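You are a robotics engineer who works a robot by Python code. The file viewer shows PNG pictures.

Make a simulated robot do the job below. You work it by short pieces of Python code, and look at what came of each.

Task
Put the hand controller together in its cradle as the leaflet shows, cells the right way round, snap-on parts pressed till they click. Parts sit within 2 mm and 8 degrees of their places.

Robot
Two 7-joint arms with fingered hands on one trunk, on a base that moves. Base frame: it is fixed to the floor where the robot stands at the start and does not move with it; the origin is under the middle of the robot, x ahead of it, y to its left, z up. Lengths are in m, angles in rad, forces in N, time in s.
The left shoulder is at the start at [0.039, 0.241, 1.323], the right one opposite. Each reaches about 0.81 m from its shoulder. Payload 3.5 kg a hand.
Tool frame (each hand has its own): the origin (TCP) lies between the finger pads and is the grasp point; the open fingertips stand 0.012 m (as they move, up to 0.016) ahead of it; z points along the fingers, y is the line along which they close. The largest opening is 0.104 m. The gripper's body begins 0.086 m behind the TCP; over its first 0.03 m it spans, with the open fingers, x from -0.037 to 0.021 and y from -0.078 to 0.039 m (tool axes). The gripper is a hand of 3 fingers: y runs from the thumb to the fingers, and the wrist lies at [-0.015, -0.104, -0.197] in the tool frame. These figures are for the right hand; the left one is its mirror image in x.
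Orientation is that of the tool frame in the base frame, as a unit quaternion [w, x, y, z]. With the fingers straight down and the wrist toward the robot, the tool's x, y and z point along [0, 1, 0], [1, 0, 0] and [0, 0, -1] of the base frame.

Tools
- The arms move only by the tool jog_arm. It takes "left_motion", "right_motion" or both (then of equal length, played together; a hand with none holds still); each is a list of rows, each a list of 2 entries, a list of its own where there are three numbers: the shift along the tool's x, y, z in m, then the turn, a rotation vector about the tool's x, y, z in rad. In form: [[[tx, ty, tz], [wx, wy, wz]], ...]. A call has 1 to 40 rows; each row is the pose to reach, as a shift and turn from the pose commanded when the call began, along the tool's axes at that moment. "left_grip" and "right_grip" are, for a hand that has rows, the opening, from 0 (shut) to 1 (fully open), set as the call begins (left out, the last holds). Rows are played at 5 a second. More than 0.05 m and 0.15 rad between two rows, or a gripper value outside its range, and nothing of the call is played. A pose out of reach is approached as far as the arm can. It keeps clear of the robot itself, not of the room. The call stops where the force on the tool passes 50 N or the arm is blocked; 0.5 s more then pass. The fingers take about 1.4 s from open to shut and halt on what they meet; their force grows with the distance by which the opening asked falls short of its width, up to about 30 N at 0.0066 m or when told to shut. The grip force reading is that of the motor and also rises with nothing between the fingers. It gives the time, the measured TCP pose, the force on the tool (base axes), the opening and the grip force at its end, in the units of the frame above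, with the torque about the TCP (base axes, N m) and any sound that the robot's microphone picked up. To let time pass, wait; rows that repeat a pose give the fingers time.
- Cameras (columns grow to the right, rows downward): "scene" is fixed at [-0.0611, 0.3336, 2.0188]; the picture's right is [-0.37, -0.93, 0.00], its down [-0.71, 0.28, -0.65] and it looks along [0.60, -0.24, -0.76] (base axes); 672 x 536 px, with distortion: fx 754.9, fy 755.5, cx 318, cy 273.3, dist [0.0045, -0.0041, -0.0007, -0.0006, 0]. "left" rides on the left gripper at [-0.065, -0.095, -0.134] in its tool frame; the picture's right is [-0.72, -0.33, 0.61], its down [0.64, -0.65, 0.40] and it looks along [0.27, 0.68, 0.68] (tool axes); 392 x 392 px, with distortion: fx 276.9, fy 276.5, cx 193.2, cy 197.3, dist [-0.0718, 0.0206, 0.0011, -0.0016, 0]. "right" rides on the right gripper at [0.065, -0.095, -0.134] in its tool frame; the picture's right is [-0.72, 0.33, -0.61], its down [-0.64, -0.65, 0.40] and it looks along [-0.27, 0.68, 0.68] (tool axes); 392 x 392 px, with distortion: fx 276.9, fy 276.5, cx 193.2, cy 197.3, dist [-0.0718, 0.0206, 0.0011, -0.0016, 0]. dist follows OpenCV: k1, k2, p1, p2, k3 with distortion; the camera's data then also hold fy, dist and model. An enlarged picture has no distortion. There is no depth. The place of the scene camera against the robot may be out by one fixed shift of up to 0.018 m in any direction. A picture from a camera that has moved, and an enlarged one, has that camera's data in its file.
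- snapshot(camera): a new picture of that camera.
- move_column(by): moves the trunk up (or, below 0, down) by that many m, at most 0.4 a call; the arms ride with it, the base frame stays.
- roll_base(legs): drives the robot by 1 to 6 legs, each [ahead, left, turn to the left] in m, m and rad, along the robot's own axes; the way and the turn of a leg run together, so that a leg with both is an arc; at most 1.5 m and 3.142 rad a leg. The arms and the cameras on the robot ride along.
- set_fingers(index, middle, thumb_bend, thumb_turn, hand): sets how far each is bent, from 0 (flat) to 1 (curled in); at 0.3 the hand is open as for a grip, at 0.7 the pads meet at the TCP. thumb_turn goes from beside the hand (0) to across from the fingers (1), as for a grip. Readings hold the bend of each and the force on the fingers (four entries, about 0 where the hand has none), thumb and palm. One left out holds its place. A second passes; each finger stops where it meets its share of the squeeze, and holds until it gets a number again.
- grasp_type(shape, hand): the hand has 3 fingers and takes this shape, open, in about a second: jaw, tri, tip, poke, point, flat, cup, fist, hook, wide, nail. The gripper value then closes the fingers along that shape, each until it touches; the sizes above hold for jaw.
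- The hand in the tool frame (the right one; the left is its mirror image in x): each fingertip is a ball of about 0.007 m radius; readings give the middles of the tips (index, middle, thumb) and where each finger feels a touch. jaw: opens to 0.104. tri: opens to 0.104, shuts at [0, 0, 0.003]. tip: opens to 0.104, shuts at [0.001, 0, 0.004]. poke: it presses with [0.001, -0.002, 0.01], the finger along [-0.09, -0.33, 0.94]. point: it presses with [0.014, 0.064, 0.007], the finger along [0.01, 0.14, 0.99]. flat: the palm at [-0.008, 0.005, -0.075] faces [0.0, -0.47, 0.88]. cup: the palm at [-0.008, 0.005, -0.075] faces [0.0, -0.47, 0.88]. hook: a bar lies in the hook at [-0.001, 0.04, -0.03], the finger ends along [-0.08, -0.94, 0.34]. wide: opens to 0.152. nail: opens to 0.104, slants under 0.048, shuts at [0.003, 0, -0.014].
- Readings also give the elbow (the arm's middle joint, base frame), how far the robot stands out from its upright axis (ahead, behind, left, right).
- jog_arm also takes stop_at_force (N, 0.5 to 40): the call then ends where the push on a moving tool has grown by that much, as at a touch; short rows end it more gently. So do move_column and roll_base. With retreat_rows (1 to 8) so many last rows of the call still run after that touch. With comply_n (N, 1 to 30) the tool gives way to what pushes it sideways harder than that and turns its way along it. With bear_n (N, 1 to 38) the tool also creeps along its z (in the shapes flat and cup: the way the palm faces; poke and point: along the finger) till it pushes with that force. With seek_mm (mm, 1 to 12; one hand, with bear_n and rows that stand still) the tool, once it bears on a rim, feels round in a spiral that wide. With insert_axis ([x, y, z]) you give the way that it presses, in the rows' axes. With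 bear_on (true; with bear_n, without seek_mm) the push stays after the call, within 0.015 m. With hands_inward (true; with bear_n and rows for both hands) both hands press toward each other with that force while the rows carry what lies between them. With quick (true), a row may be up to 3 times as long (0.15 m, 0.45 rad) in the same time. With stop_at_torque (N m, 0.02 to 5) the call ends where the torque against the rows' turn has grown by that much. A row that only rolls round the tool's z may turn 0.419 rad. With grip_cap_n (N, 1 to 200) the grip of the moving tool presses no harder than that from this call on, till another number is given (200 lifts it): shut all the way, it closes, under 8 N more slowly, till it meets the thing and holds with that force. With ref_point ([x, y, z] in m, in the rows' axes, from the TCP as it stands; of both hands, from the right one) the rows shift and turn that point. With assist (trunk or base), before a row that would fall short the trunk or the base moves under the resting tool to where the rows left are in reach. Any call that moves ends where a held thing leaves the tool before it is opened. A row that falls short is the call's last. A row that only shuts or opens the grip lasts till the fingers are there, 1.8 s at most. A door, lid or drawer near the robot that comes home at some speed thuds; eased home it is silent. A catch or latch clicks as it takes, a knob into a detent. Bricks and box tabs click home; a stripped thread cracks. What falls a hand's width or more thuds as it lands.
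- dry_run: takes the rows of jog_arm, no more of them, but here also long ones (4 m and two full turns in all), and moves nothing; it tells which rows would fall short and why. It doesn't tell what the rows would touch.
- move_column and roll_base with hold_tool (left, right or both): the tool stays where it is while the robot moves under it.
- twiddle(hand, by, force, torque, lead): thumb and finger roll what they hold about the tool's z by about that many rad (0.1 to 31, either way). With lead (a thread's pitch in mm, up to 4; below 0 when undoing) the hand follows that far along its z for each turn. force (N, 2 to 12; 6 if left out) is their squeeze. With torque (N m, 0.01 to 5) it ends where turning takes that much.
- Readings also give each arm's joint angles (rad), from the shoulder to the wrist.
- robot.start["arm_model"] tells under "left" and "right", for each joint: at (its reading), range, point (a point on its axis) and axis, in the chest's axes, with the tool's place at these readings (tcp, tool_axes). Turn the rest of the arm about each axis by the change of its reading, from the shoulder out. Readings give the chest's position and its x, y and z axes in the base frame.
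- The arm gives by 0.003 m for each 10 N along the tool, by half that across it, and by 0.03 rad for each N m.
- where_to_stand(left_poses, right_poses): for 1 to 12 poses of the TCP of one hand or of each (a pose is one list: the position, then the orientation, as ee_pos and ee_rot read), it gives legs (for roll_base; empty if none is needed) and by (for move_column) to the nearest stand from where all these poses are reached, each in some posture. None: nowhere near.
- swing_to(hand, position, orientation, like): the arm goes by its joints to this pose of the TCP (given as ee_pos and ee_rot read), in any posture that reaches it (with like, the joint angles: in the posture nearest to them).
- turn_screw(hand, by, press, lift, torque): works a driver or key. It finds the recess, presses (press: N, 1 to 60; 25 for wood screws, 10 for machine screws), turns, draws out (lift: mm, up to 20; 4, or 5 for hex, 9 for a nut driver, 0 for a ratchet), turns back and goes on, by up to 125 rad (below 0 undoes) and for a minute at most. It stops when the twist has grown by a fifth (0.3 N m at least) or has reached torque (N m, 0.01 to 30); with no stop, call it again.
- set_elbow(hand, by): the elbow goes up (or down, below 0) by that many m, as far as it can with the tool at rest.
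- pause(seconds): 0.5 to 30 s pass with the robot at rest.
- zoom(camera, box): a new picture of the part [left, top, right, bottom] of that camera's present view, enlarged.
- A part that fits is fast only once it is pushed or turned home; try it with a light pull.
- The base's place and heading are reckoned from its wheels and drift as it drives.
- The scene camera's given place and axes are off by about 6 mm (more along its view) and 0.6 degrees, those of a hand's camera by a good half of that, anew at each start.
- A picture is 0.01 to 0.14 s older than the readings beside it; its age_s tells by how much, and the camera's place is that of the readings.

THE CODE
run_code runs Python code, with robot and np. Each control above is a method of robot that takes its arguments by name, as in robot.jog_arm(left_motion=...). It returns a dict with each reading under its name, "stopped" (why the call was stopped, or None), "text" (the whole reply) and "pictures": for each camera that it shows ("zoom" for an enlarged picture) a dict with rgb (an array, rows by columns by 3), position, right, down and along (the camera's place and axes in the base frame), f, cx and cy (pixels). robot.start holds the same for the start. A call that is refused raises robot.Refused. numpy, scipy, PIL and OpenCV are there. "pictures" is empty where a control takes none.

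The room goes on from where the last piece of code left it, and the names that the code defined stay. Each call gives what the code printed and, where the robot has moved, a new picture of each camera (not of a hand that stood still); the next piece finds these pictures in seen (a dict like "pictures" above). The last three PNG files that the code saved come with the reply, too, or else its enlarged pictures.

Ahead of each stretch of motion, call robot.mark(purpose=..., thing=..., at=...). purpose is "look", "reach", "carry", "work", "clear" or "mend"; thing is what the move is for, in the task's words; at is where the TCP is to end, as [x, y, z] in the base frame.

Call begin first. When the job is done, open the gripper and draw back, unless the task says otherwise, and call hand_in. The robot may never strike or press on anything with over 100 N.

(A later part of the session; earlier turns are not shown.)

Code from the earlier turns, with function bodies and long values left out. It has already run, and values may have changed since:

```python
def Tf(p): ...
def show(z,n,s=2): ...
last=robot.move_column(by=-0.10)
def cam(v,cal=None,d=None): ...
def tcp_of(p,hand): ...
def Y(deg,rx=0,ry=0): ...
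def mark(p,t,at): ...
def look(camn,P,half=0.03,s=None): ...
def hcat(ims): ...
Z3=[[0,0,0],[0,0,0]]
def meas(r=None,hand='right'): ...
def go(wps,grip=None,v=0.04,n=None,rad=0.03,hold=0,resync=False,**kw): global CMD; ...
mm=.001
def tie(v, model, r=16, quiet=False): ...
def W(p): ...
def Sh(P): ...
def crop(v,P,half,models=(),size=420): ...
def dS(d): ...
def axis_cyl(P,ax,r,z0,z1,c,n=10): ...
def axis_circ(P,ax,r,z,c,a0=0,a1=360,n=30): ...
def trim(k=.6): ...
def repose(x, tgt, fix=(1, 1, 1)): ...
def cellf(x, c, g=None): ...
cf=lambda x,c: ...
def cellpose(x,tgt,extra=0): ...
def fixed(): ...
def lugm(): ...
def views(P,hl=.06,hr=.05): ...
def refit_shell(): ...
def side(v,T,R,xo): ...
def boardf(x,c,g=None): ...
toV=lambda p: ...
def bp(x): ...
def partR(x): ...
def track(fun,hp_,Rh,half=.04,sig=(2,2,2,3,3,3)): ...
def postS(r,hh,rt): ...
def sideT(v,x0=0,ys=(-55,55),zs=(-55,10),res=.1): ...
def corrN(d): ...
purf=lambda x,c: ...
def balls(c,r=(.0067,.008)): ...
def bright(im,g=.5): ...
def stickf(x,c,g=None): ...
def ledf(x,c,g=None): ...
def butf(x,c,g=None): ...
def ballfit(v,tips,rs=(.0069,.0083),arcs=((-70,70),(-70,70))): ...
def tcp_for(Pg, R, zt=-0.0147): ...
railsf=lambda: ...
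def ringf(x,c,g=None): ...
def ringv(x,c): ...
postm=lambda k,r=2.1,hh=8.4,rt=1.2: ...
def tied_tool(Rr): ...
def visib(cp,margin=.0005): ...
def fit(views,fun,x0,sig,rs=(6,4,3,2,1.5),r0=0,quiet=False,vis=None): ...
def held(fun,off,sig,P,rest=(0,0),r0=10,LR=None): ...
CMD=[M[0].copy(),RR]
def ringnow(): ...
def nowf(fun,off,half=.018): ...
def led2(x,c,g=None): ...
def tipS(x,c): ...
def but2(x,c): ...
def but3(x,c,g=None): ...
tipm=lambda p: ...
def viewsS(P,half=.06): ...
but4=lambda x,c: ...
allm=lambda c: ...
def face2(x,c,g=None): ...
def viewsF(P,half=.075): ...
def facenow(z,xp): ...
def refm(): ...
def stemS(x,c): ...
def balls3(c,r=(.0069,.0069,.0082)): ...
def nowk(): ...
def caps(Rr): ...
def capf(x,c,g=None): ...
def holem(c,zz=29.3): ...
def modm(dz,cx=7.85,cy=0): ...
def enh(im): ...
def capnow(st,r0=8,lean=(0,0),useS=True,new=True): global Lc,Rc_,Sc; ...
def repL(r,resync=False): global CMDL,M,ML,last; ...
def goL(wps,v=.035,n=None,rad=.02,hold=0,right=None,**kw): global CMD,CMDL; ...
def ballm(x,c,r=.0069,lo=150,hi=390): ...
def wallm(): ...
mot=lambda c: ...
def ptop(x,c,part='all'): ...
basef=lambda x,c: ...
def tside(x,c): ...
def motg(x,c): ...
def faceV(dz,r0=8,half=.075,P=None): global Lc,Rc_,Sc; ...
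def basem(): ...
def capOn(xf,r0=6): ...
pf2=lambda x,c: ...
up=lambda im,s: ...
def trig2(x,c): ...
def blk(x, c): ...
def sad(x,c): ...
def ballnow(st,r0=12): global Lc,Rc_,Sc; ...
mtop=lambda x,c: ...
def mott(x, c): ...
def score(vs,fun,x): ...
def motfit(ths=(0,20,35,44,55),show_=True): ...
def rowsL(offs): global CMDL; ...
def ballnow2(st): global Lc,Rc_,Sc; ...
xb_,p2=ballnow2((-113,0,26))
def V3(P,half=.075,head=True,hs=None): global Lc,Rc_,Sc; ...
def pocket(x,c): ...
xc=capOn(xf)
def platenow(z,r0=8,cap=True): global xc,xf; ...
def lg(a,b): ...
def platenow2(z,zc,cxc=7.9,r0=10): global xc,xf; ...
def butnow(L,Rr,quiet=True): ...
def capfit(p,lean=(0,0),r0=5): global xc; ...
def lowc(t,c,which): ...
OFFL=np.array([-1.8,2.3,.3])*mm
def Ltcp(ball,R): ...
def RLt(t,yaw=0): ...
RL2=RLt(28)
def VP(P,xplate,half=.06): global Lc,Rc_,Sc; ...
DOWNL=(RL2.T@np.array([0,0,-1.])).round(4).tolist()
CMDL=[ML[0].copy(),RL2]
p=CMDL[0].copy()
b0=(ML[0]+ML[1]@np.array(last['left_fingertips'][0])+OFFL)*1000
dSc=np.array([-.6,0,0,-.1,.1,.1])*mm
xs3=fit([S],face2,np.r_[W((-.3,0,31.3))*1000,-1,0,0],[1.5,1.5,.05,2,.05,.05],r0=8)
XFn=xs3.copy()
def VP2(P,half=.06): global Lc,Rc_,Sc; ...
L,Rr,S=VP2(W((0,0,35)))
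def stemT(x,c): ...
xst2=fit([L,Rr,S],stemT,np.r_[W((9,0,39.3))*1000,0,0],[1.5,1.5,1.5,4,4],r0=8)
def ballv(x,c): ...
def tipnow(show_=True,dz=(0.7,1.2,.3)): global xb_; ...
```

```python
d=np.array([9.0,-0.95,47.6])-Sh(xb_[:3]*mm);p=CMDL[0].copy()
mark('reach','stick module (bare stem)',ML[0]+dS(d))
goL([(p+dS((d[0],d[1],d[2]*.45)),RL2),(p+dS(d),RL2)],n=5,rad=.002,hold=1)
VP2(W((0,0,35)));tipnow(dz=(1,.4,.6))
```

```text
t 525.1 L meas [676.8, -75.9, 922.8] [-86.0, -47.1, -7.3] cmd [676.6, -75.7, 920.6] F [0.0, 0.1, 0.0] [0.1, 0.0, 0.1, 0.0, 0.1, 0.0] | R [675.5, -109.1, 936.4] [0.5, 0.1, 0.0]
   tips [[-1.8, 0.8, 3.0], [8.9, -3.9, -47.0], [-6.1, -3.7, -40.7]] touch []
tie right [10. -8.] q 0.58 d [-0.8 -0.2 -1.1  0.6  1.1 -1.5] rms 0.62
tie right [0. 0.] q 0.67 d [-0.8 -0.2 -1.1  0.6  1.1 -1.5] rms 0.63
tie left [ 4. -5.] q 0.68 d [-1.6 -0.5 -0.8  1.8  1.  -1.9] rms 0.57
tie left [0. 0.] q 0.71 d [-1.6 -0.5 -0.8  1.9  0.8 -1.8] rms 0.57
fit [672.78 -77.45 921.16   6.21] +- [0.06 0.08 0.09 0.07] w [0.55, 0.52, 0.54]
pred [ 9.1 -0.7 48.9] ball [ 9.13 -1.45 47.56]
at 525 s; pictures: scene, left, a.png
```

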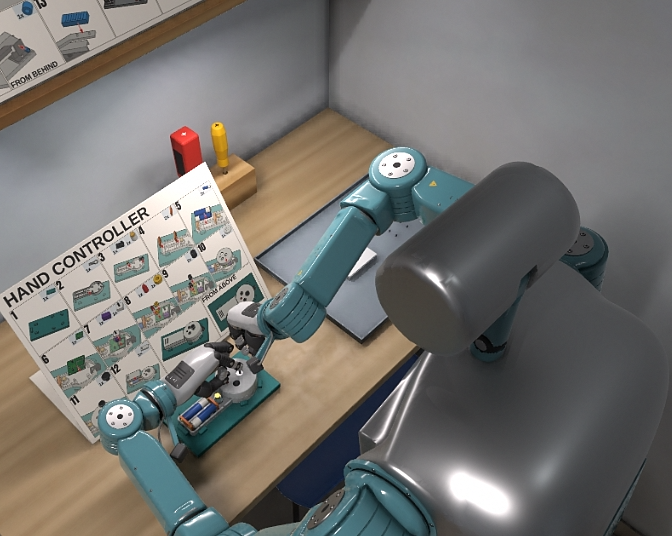

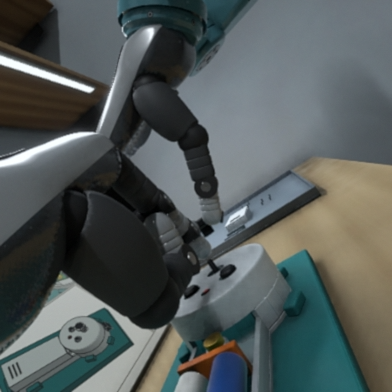

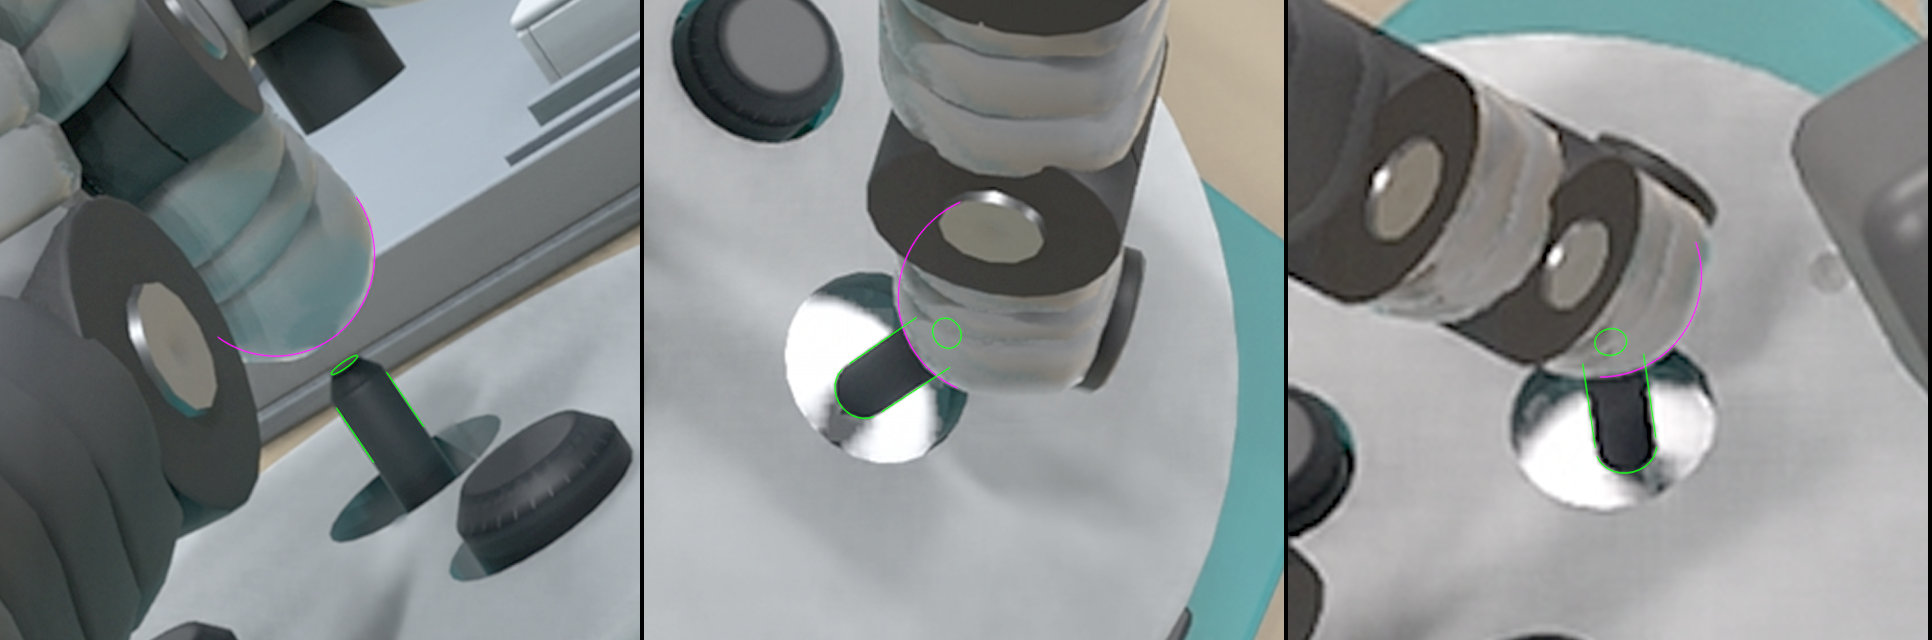

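```python
mark('work','stick module',ML[0]+[0,0,-.004])
r=repL(robot.jog_arm(left_motion=[Z3]*7,bear_n=5,insert_axis=DOWNL));CMDL[0]=ML[0].copy()
print(np.round(Tf(last['left_wrist_force']),1))
L,Rr,S=VP2(W((0,0,35)))
show(hcat([bright(crop(v,W((9,-1,40)),.02,[lambda c:stemT(xst2,c)],640),.6) for v in (Lc,Rc_,Sc)]),'a',1)
```

```text
t 527.0 L meas [676.5, -76.1, 917.2] [-86.0, -47.2, -7.2] cmd [676.6, -75.7, 920.6] F [-0.1, 0.0, 3.2] [3.6, 0.1, 0.0, 0.1, 0.1, 0.1] | R [675.0, -109.0, 936.5] [0.3, -0.9, 0.2]
   tips [[-2.4, 2.1, 3.1], [8.9, -3.9, -47.0], [-6.1, -3.7, -40.7]] touch [[-1.4, -2.8, 6.6], None, None]
   >> heard: snap
[-0.2  0.5  2.5]
tie right [ 9. -8.] q 0.57 d [-0.8 -0.2 -1.1  0.6  1.3 -1.4] rms 0.62
tie right [0. 0.] q 0.64 d [-0.8 -0.2 -1.1  0.6  1.3 -1.4] rms 0.63
tie left [ 6. -7.] q 0.59 d [-1.1  0.3 -0.7  0.4  1.  -1.2] rms 0.56
tie left [0. 0.] q 0.64 d [-1.1  0.4 -0.7  0.2  0.9 -1.2] rms 0.55
at 527 s; pictures: scene, left, a.png
```

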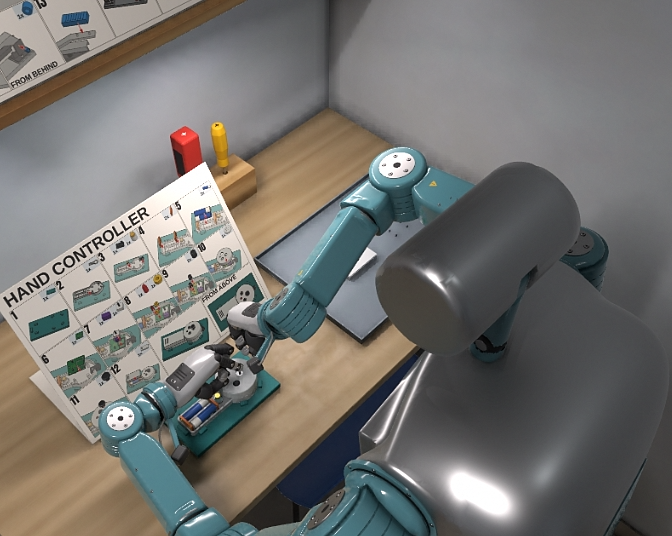

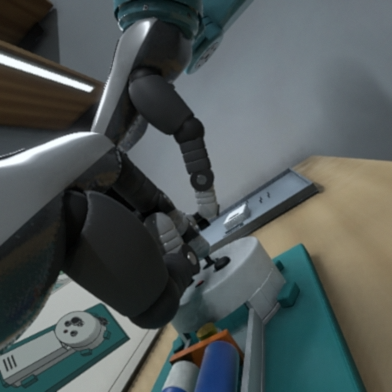

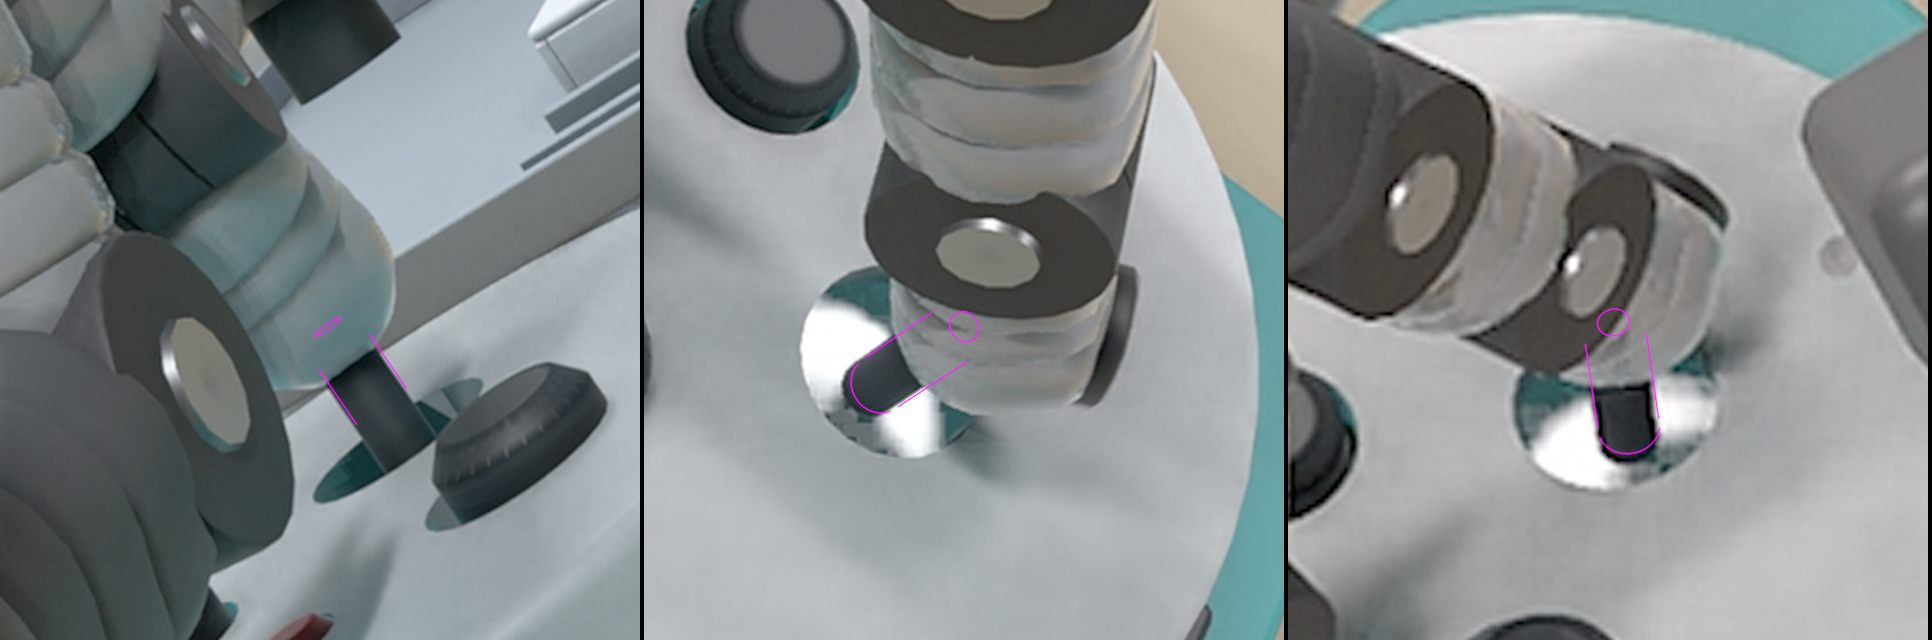

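```python
p=CMDL[0].copy();pr=CMD[0].copy()
mark('carry','thumb cap',pr+dS((-33,0,-2)))
goL([(p+dS((0,0,11)),RL2),(p+dS((-32,10,13)),RL2)],n=7,rad=.006,hold=1,right=[(pr+dS((-6,0,0)),CMD[1]),(pr+dS((-30,0,-1)),CMD[1])])
CMDL=[ML[0].copy(),RL2]
L,Rr,S=VP2(W((0,0,38)))
xst2=fit([L,Rr],stemT,np.r_[W((9.2,-1,38.3))*1000,0,0],[1.5,1.5,1.5,4,4],r0=6,vis=visib(caps(Rr)));print('stem top',Sh(xst2[:3]*mm).round(2))
xc0=np.r_[(M[0]+M[1]@np.array([-4.5,-1.0,14.5])*mm)*1000,0,0];print('cap pred',Sh(xc0[:3]*mm))
show(hcat([bright(crop(v,W((9,0,47)),.026,[lambda c:stemT(xst2,c),lambda c:capf(xc0,c)],640),.6) for v in (Lc,Rc_,Sc)]),'a',1)
```

```text
t 529.1 L meas [686.6, -44.5, 928.2] [-86.0, -47.1, -7.2] cmd [686.3, -44.0, 930.2] F [0.1, 0.6, 0.4] [0.0, 0.1, 0.1, 0.1, 0.0, 0.1] | R [675.1, -78.3, 935.3] [0.4, 0.1, -0.6]
   tips [[-2.2, -0.4, 2.8], [8.9, -3.9, -47.0], [-6.1, -3.7, -40.7]] touch []
tie right [ 8. -7.] q 0.63 d [-0.8 -0.1 -0.7  0.5  1.  -1.3] rms 0.58
tie right [0. 0.] q 0.68 d [-0.8 -0.1 -0.7  0.6  1.1 -1.4] rms 0.60
tie left [3. 3.] q 0.77 d [-1.6 -0.2  0.2  1.7  1.7 -1.9] rms 0.60
tie left [0. 0.] q 0.80 d [-1.6 -0.3  0.2  1.7  1.8 -1.9] rms 0.58
fit [673.32 -77.53 911.78   0.27  -0.67] +- [0.09 0.21 0.07 0.69 1.2 ] w [0.75, 0.47]
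stem top [ 9.22 -0.91 38.18]
cap pred [14.449 -0.24  47.189]
at 529 s; pictures: scene, right, left, a.png
```

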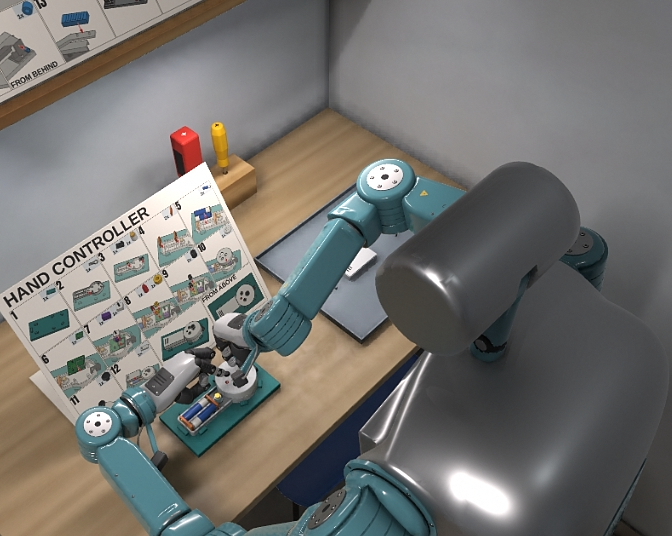

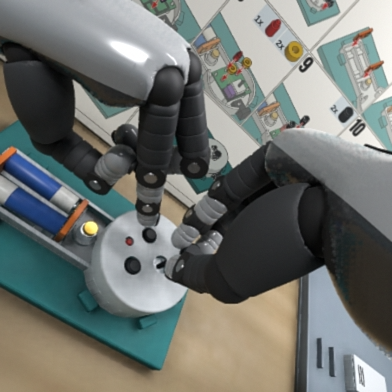

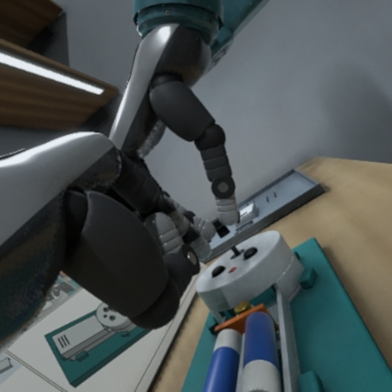

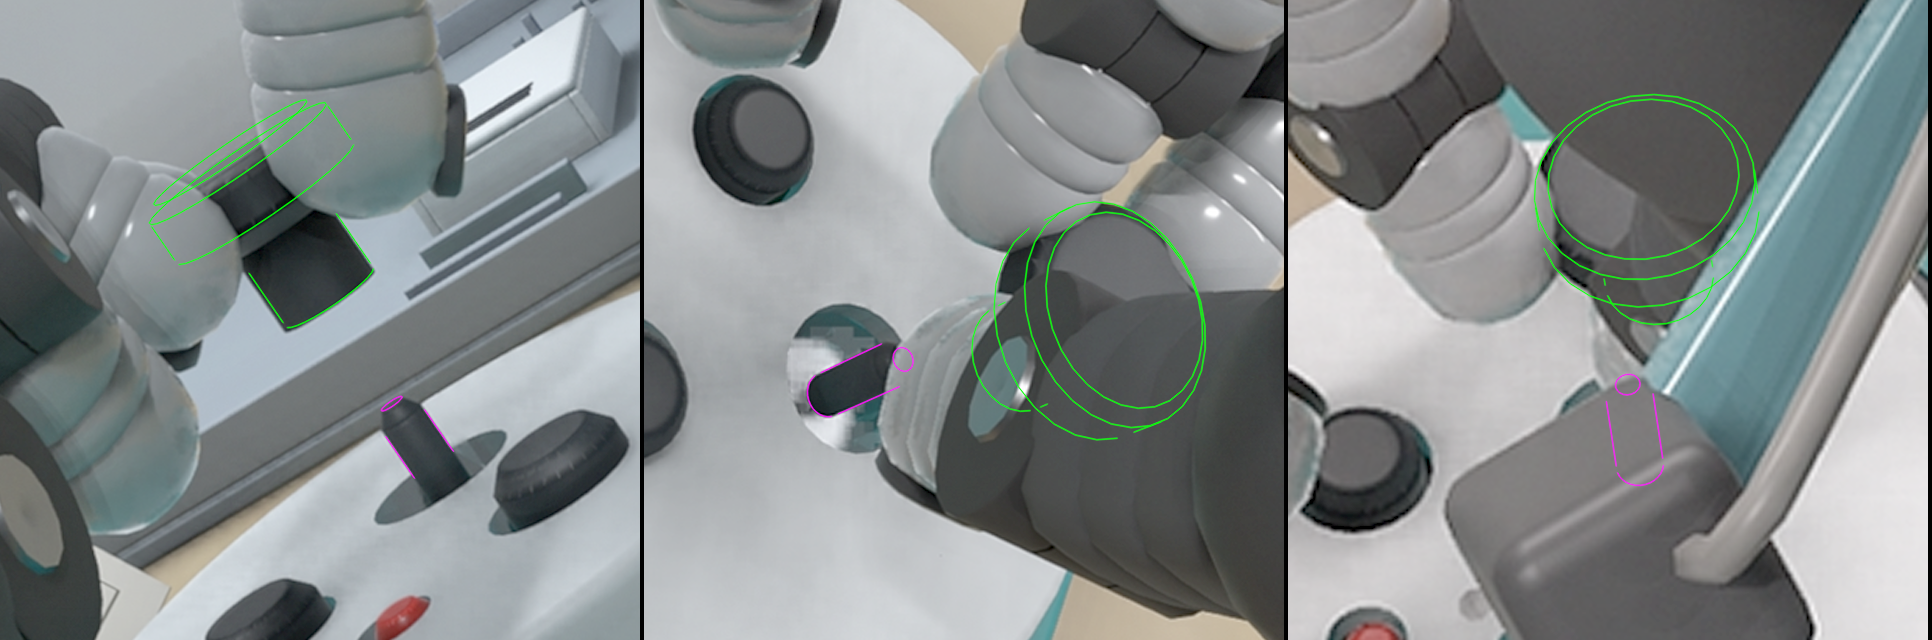

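```python
def capfit3(x0,r0=6,P=None):
    global xc
    xc=fit([Lc,Rc_],capf,x0,[1.2,1.2,1.2,3,3],r0=r0,vis=visib(caps(Rc_)));Pq=Sh(xc[:3]*mm)
    print('cap',Pq.round(2),'in hand',(M[1].T@(xc[:3]*mm-M[0])*1000).round(1))
    show(hcat([bright(crop(v,xc[:3]*mm+[0,0,.002],.02,[lambda c:capf(xc,c),lambda c:stemT(xst2,c)],640),.6) for v in (Lc,Rc_,Sc)]),'a',1)
capfit3(xc0)
```

```text
fit [674.52 -83.17 920.63  -1.76   0.16] +- [0.1  0.23 0.06 0.76 0.6 ] w [0.15, 0.06]
cap [14.86  0.26 47.03] in hand [-4.9 -0.5 14.7]
at 529 s; pictures: a.png
```

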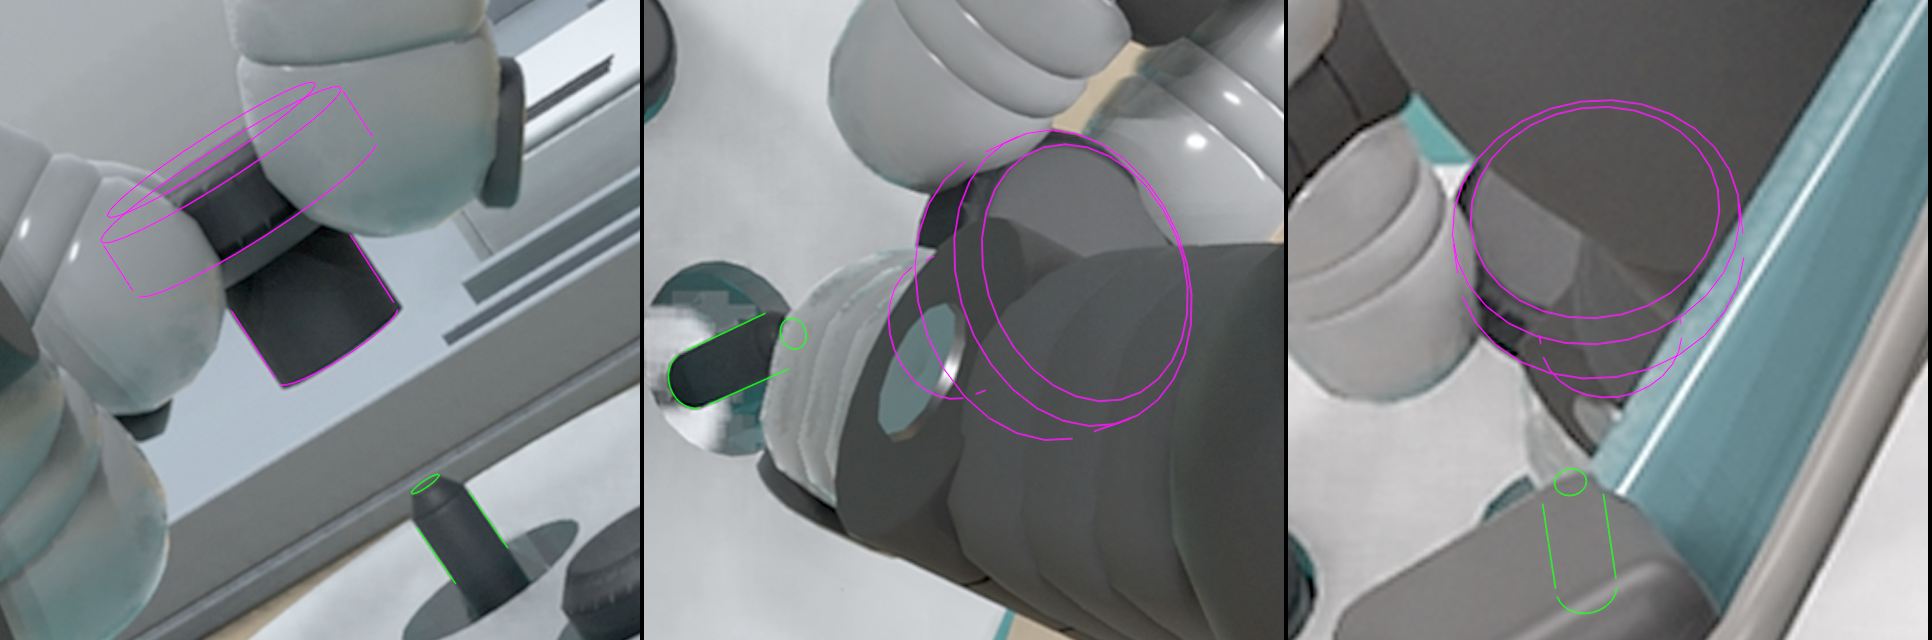

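```python
RK5=Y(-3,0.5)
ihc=M[1].T@(xc[:3]*mm-M[0])
d=W((9.22,-0.91,39.5))-xc[:3]*mm-(RK5@ihc-CMD[1]@ihc)
p=CMD[0].copy();mark('carry','thumb cap',M[0]+d+[0,0,-.0068])
go([(p+[d[0],d[1],d[2]*.45],RK5),(p+d,RK5)],n=6,rad=.002,hold=1)
L,Rr,S=VP2(W((0,0,38)))
capfit3(np.r_[(M[0]+M[1]@ihc)*1000,0,0],r0=8)
```

```text
t 530.5 meas [673.8, -72.9, 927.8] [-3.0, 0.3, 0.1] cmd [674.0, -73.4, 928.5] F [1.1, 0.4, 0.4] open 0.007 grip 7.0 [3.4, 6.8, 0.0, 0.1, 6.8, 0.1]
   tips [[7.0, 6.7, 3.9], [-11.1, 12.4, 3.5], [0.1, -11.7, 3.9]] touch [[2.0, 3.6, 4.7], [-10.0, 7.1, 4.6], [-1.9, -6.3, 3.3]] q [1.52, 0.11, -1.72, 1.76, 0.75, -1.61, 1.85]
tie right [ 3. -5.] q 0.61 d [-0.7 -0.6 -0.2 -0.2  0.5 -0.9] rms 0.57
tie right [0. 0.] q 0.63 d [-0.7 -0.6 -0.1 -0.1  0.6 -1.1] rms 0.57
tie left [3. 3.] q 0.76 d [-1.6 -0.2  0.2  1.7  2.  -1.8] rms 0.61
tie left [0. 0.] q 0.80 d [-1.6 -0.3  0.2  1.7  2.  -1.8] rms 0.61
fit [673.44 -77.86 913.53  -1.24  -0.24] +- [0.1  0.23 0.07 0.8  0.63] w [0.14, 0.06]
cap [ 9.55 -0.79 39.93] in hand [-5.  -0.1 14.3]
at 531 s; pictures: scene, right, a.png
```

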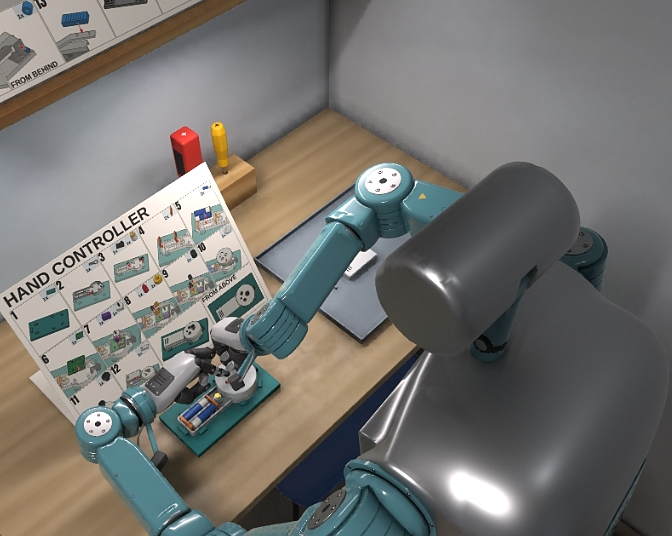

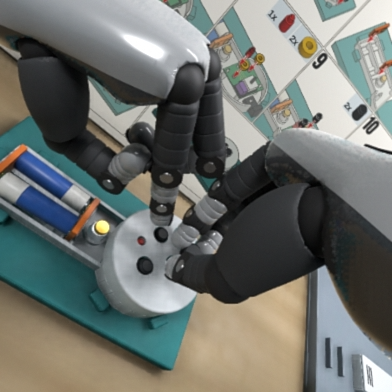

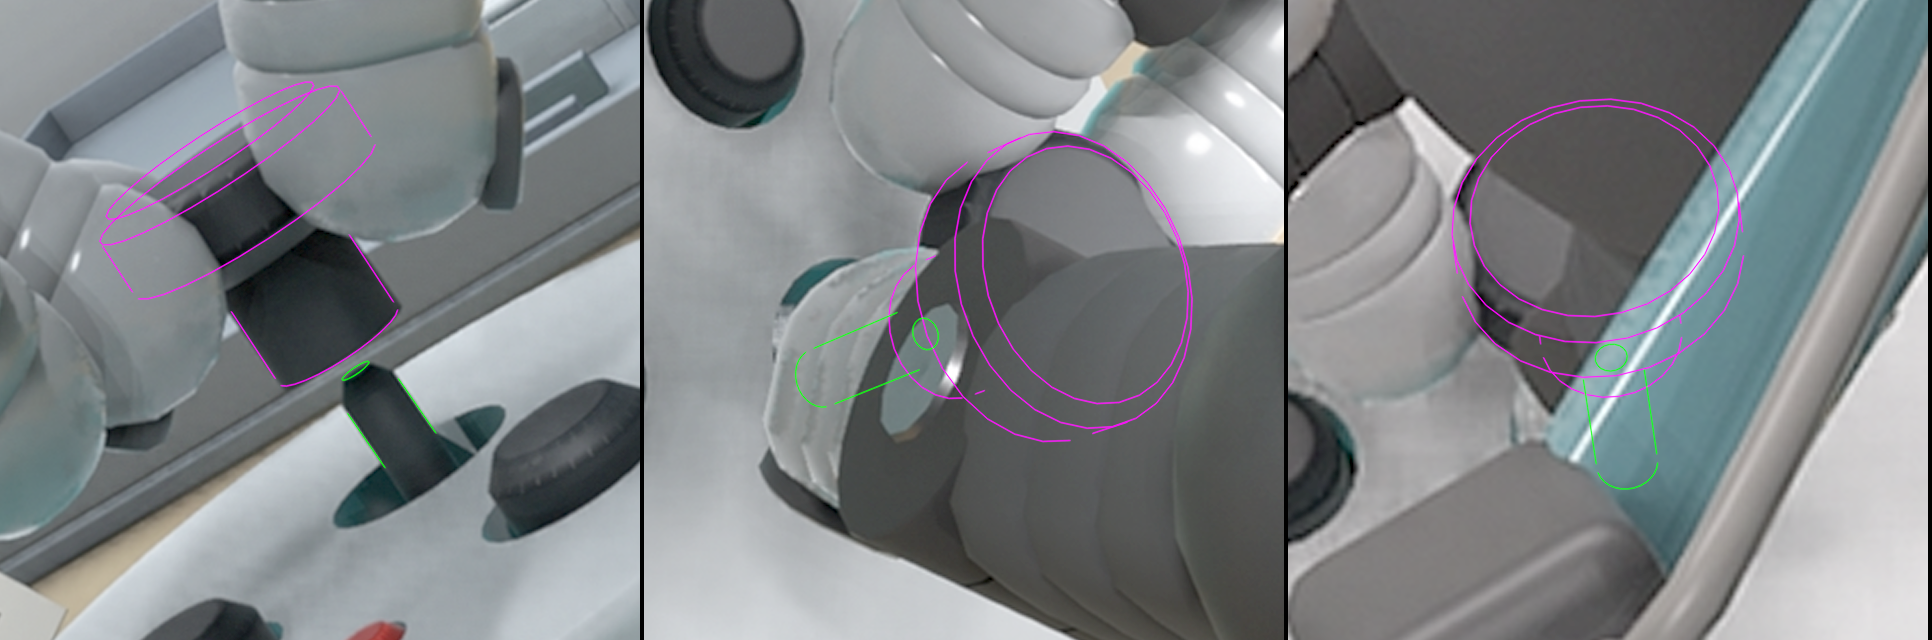

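```python
go([(CMD[0]+dS((-.2,-.1,-5.2)),RK5)],n=6,hold=2)
L,Rr,S=VP2(W((0,0,38)))
capfit3(np.r_[W((9.3,-.9,34.7))*1000,-.5,0],r0=8)
```

```text
t 532.2 meas [673.4, -73.4, 921.5] [-3.1, 0.3, 0.0] cmd [673.9, -73.2, 923.3] F [0.1, -0.6, -0.1] open 0.0055 grip 7.1 [3.2, 6.9, 0.0, 0.0, 6.8, 0.1]
   tips [[7.0, 6.7, 3.9], [-11.1, 12.4, 3.5], [-0.3, -13.1, 2.9]] touch [[2.5, 3.7, 4.1], [-10.4, 7.8, 4.6], [-1.9, -7.1, 3.2]] q [1.52, 0.1, -1.75, 1.76, 0.76, -1.6, 1.87]
tie right [ 6. -1.] q 0.56 d [-0.6  0.  -0.3  0.4  0.4 -1.1] rms 0.59
tie right [-1.  0.] q 0.57 d [-0.6  0.  -0.2  0.3  0.3 -0.9] rms 0.59
tie left [4. 4.] q 0.74 d [-1.6 -0.4 -0.   1.   1.4 -2. ] rms 0.57
tie left [0. 0.] q 0.77 d [-1.5 -0.4  0.   1.1  1.5 -2. ] rms 0.57
fit [673.32 -77.79 907.36  -2.12  -0.37] +- [0.1  0.19 0.07 0.74 0.52] w [0.15, 0.07]
cap [ 9.48 -0.91 33.76] in hand [-4.4  0.2 14.2]
at 532 s; pictures: scene, right, a.png
```

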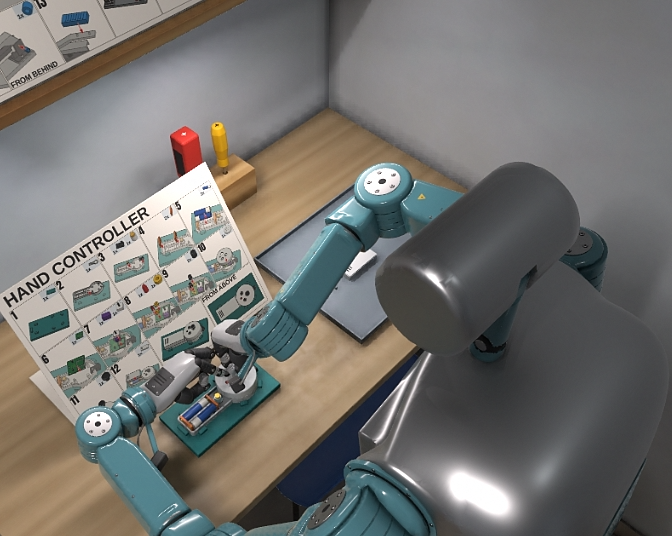

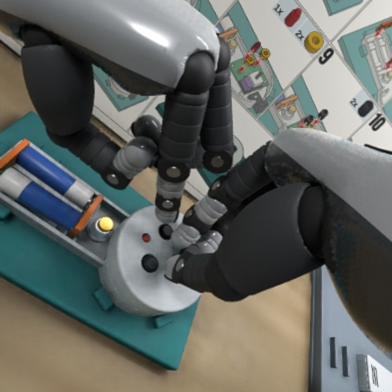

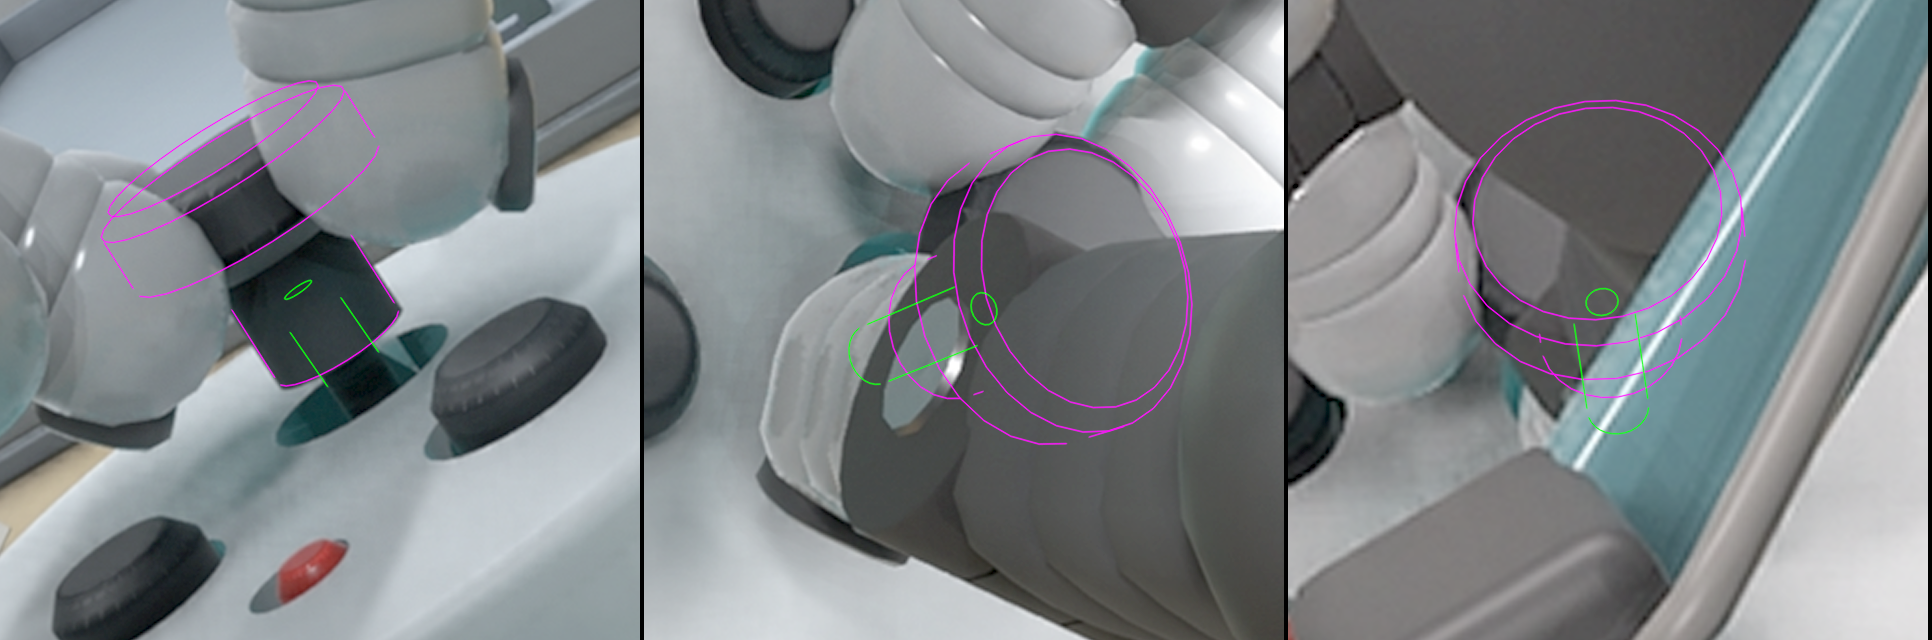

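```python
pr=CMD[0].copy();mark('clear','thumb cap',pr+dS((42,0,14)))
go([(pr+[0,0,.0006],RK5)],grip=.36,n=2,hold=1)
Pb_=Ltcp((9.2-1.0,-0.9-.2,59.5-.3),RL2);mark('reach','thumb cap (to press it)',Pb_+[0,0,-.004])
pl=CMDL[0].copy();pr=CMD[0].copy()
goL([(pl+dS((3,-2,5)),RL2),(Pb_+dS((-8,0,1)),RL2),(Pb_,RL2)],n=8,rad=.004,hold=1,right=[(pr+dS((30,0,8)),RK5),(pr+dS((42,0,14)),RK5)])
L,Rr,S=VP2(W((0,0,40)))
xc=fit([L,Rr,S],capf,np.r_[W((9.3,-.9,33.4))*1000,0,0],[1.2,1.2,1.2,3,3],r0=8);print('cap',Sh(xc[:3]*mm).round(2))
tipnow(show_=False,dz=(1,.2,.3))
show(hcat([bright(crop(v,W((9,-1,47)),.024,[lambda c:capf(xc,c),lambda c:ballv(xb_,c)],640),.6) for v in (Lc,Rc_,Sc)]),'a',1)
```

```text
t 534.0 meas [673.7, -73.3, 923.2] [-3.1, 0.3, 0.0] cmd [673.9, -73.2, 923.9] F [-0.2, 1.2, 0.2] open 0.0377 grip 0.0 [0.0, 0.0, 0.0, 0.0, 0.0, 0.1]
   tips [[7.5, 25.2, 3.7], [-11.8, 26.3, 3.5], [-0.4, -27.1, 2.8]] touch [] q [1.52, 0.1, -1.74, 1.76, 0.76, -1.6, 1.87]
t 536.1 L meas [677.2, -75.3, 934.3] [-86.1, -47.1, -7.2] cmd [676.9, -75.3, 933.3] F [0.8, 0.4, 0.1] [0.1, 0.1, 0.0, 0.0, 0.0, 0.0] | R [673.7, -115.6, 937.1] [-0.2, -1.0, -0.3]
   tips [[-2.2, -0.4, 2.8], [8.9, -3.9, -47.0], [-6.1, -3.7, -40.7]] touch []
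tie right [11. -5.] q 0.62 d [-0.8  0.7 -1.   0.7  1.1 -0.9] rms 0.56
tie right [0. 0.] q 0.72 d [-0.8  0.7 -1.   0.7  1.1 -1. ] rms 0.57
tie left [3. 2.] q 0.74 d [-1.7 -1.2  0.5  0.9  1.4 -2.4] rms 0.60
tie left [0. 0.] q 0.77 d [-1.7 -1.2  0.5  1.   1.4 -2.4] rms 0.60
fit [673.16 -77.71 906.33  -0.09  -0.03] +- [0.05 0.07 0.03 0.23 0.26] w [0.48, 0.41, 0.37]
cap [ 9.39 -1.07 32.73]
fit [673.47 -76.97 933.03   6.54] +- [0.07 0.08 0.08 0.07] w [0.65, 0.41, 0.64]
pred [ 7.5 -1.1 59.4] ball [ 8.65 -0.75 59.43]
at 536 s; pictures: scene, right, left, a.png
```

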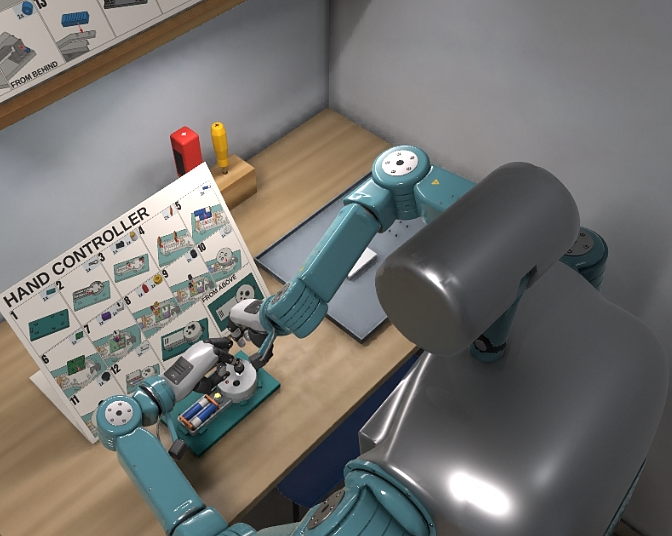

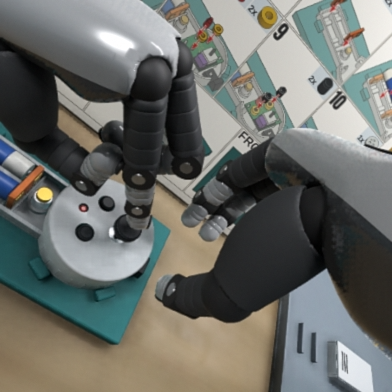

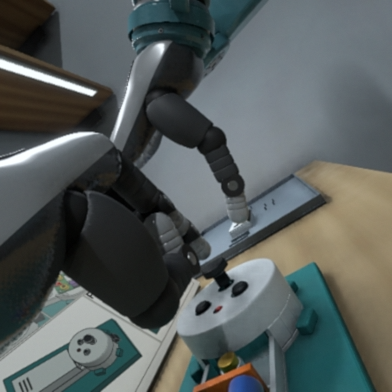

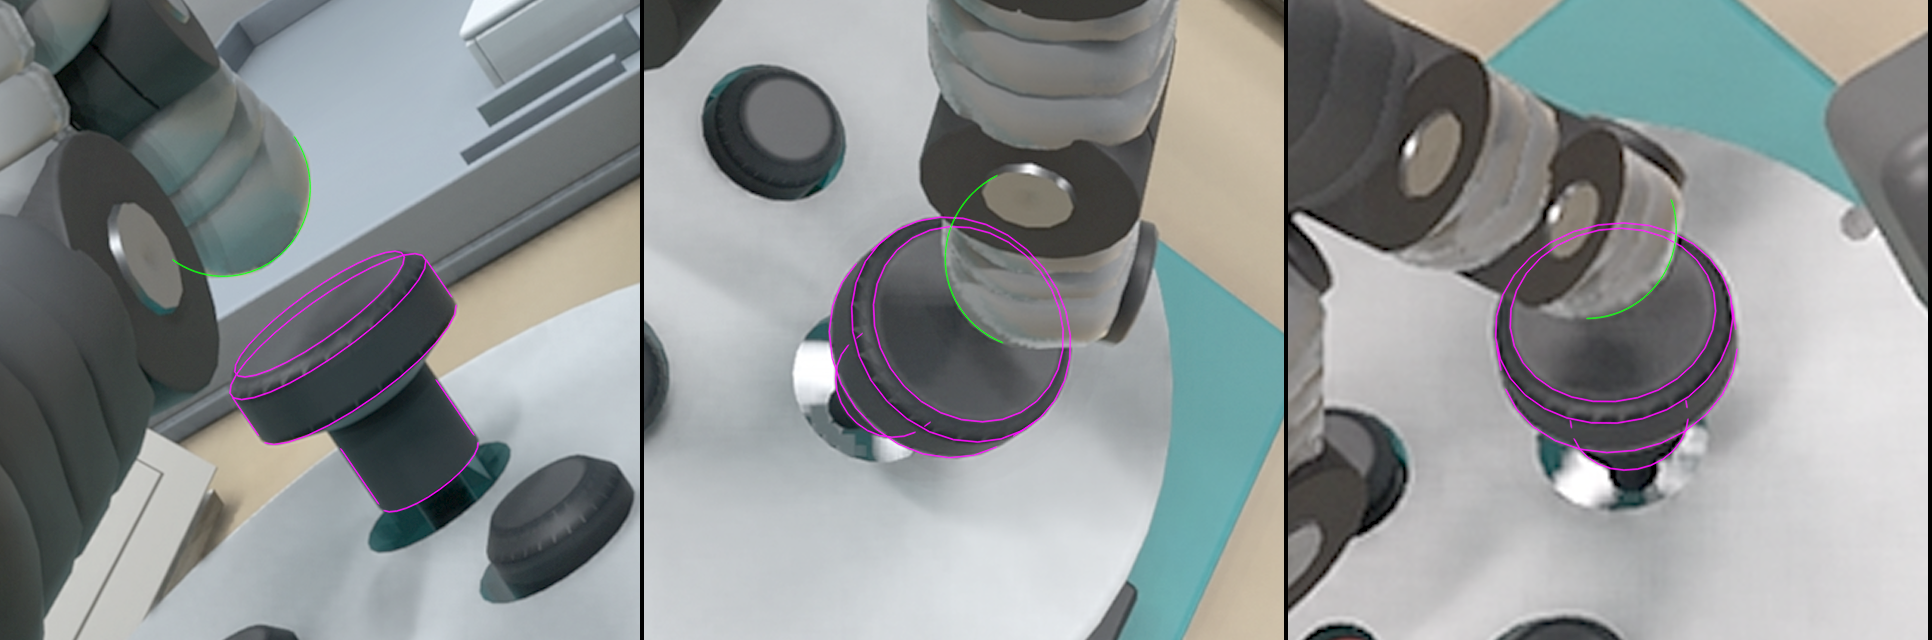

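```python
d=np.array([9.3,-1.0,55.2])-Sh(xb_[:3]*mm);p=CMDL[0].copy()
goL([(p+dS((d[0],d[1],d[2]*.45)),RL2),(p+dS(d),RL2)],n=4,rad=.001,hold=1)
L,Rr,S=VP2(W((0,0,40)))
tipnow(show_=False,dz=(1.8,.4,.3))
show(hcat([bright(crop(v,W((9,-1,47)),.024,[lambda c:capf(xc,c),lambda c:ballv(xb_,c)],640),.6) for v in (Lc,Rc_,Sc)]),'a',1)
```

```text
t 537.2 L meas [677.2, -75.5, 929.9] [-86.0, -47.1, -7.3] cmd [676.6, -75.9, 929.1] F [0.0, -0.2, -0.4] [0.1, 0.1, 0.1, 0.0, 0.1, 0.1] | R [673.7, -115.7, 937.0] [-0.4, -0.1, 0.7]
   tips [[-2.2, -0.4, 2.8], [8.9, -3.9, -47.0], [-6.1, -3.7, -40.7]] touch []
tie right [11. -5.] q 0.58 d [-0.8  0.7 -1.   0.7  1.  -0.9] rms 0.55
tie right [0. 0.] q 0.68 d [-0.8  0.7 -1.   0.8  1.1 -0.9] rms 0.56
tie left [4. 0.] q 0.72 d [-1.6 -0.2 -0.  -0.3  1.4 -1.8] rms 0.59
tie left [0. 0.] q 0.73 d [-1.6 -0.2 -0.  -0.3  1.3 -1.8] rms 0.59
fit [673.63 -76.67 928.52   6.51] +- [0.07 0.08 0.08 0.07] w [0.63, 0.38, 0.48]
pred [ 8.5 -0.8 54.9] ball [ 8.36 -0.59 54.92]
at 537 s; pictures: scene, left, a.png
```

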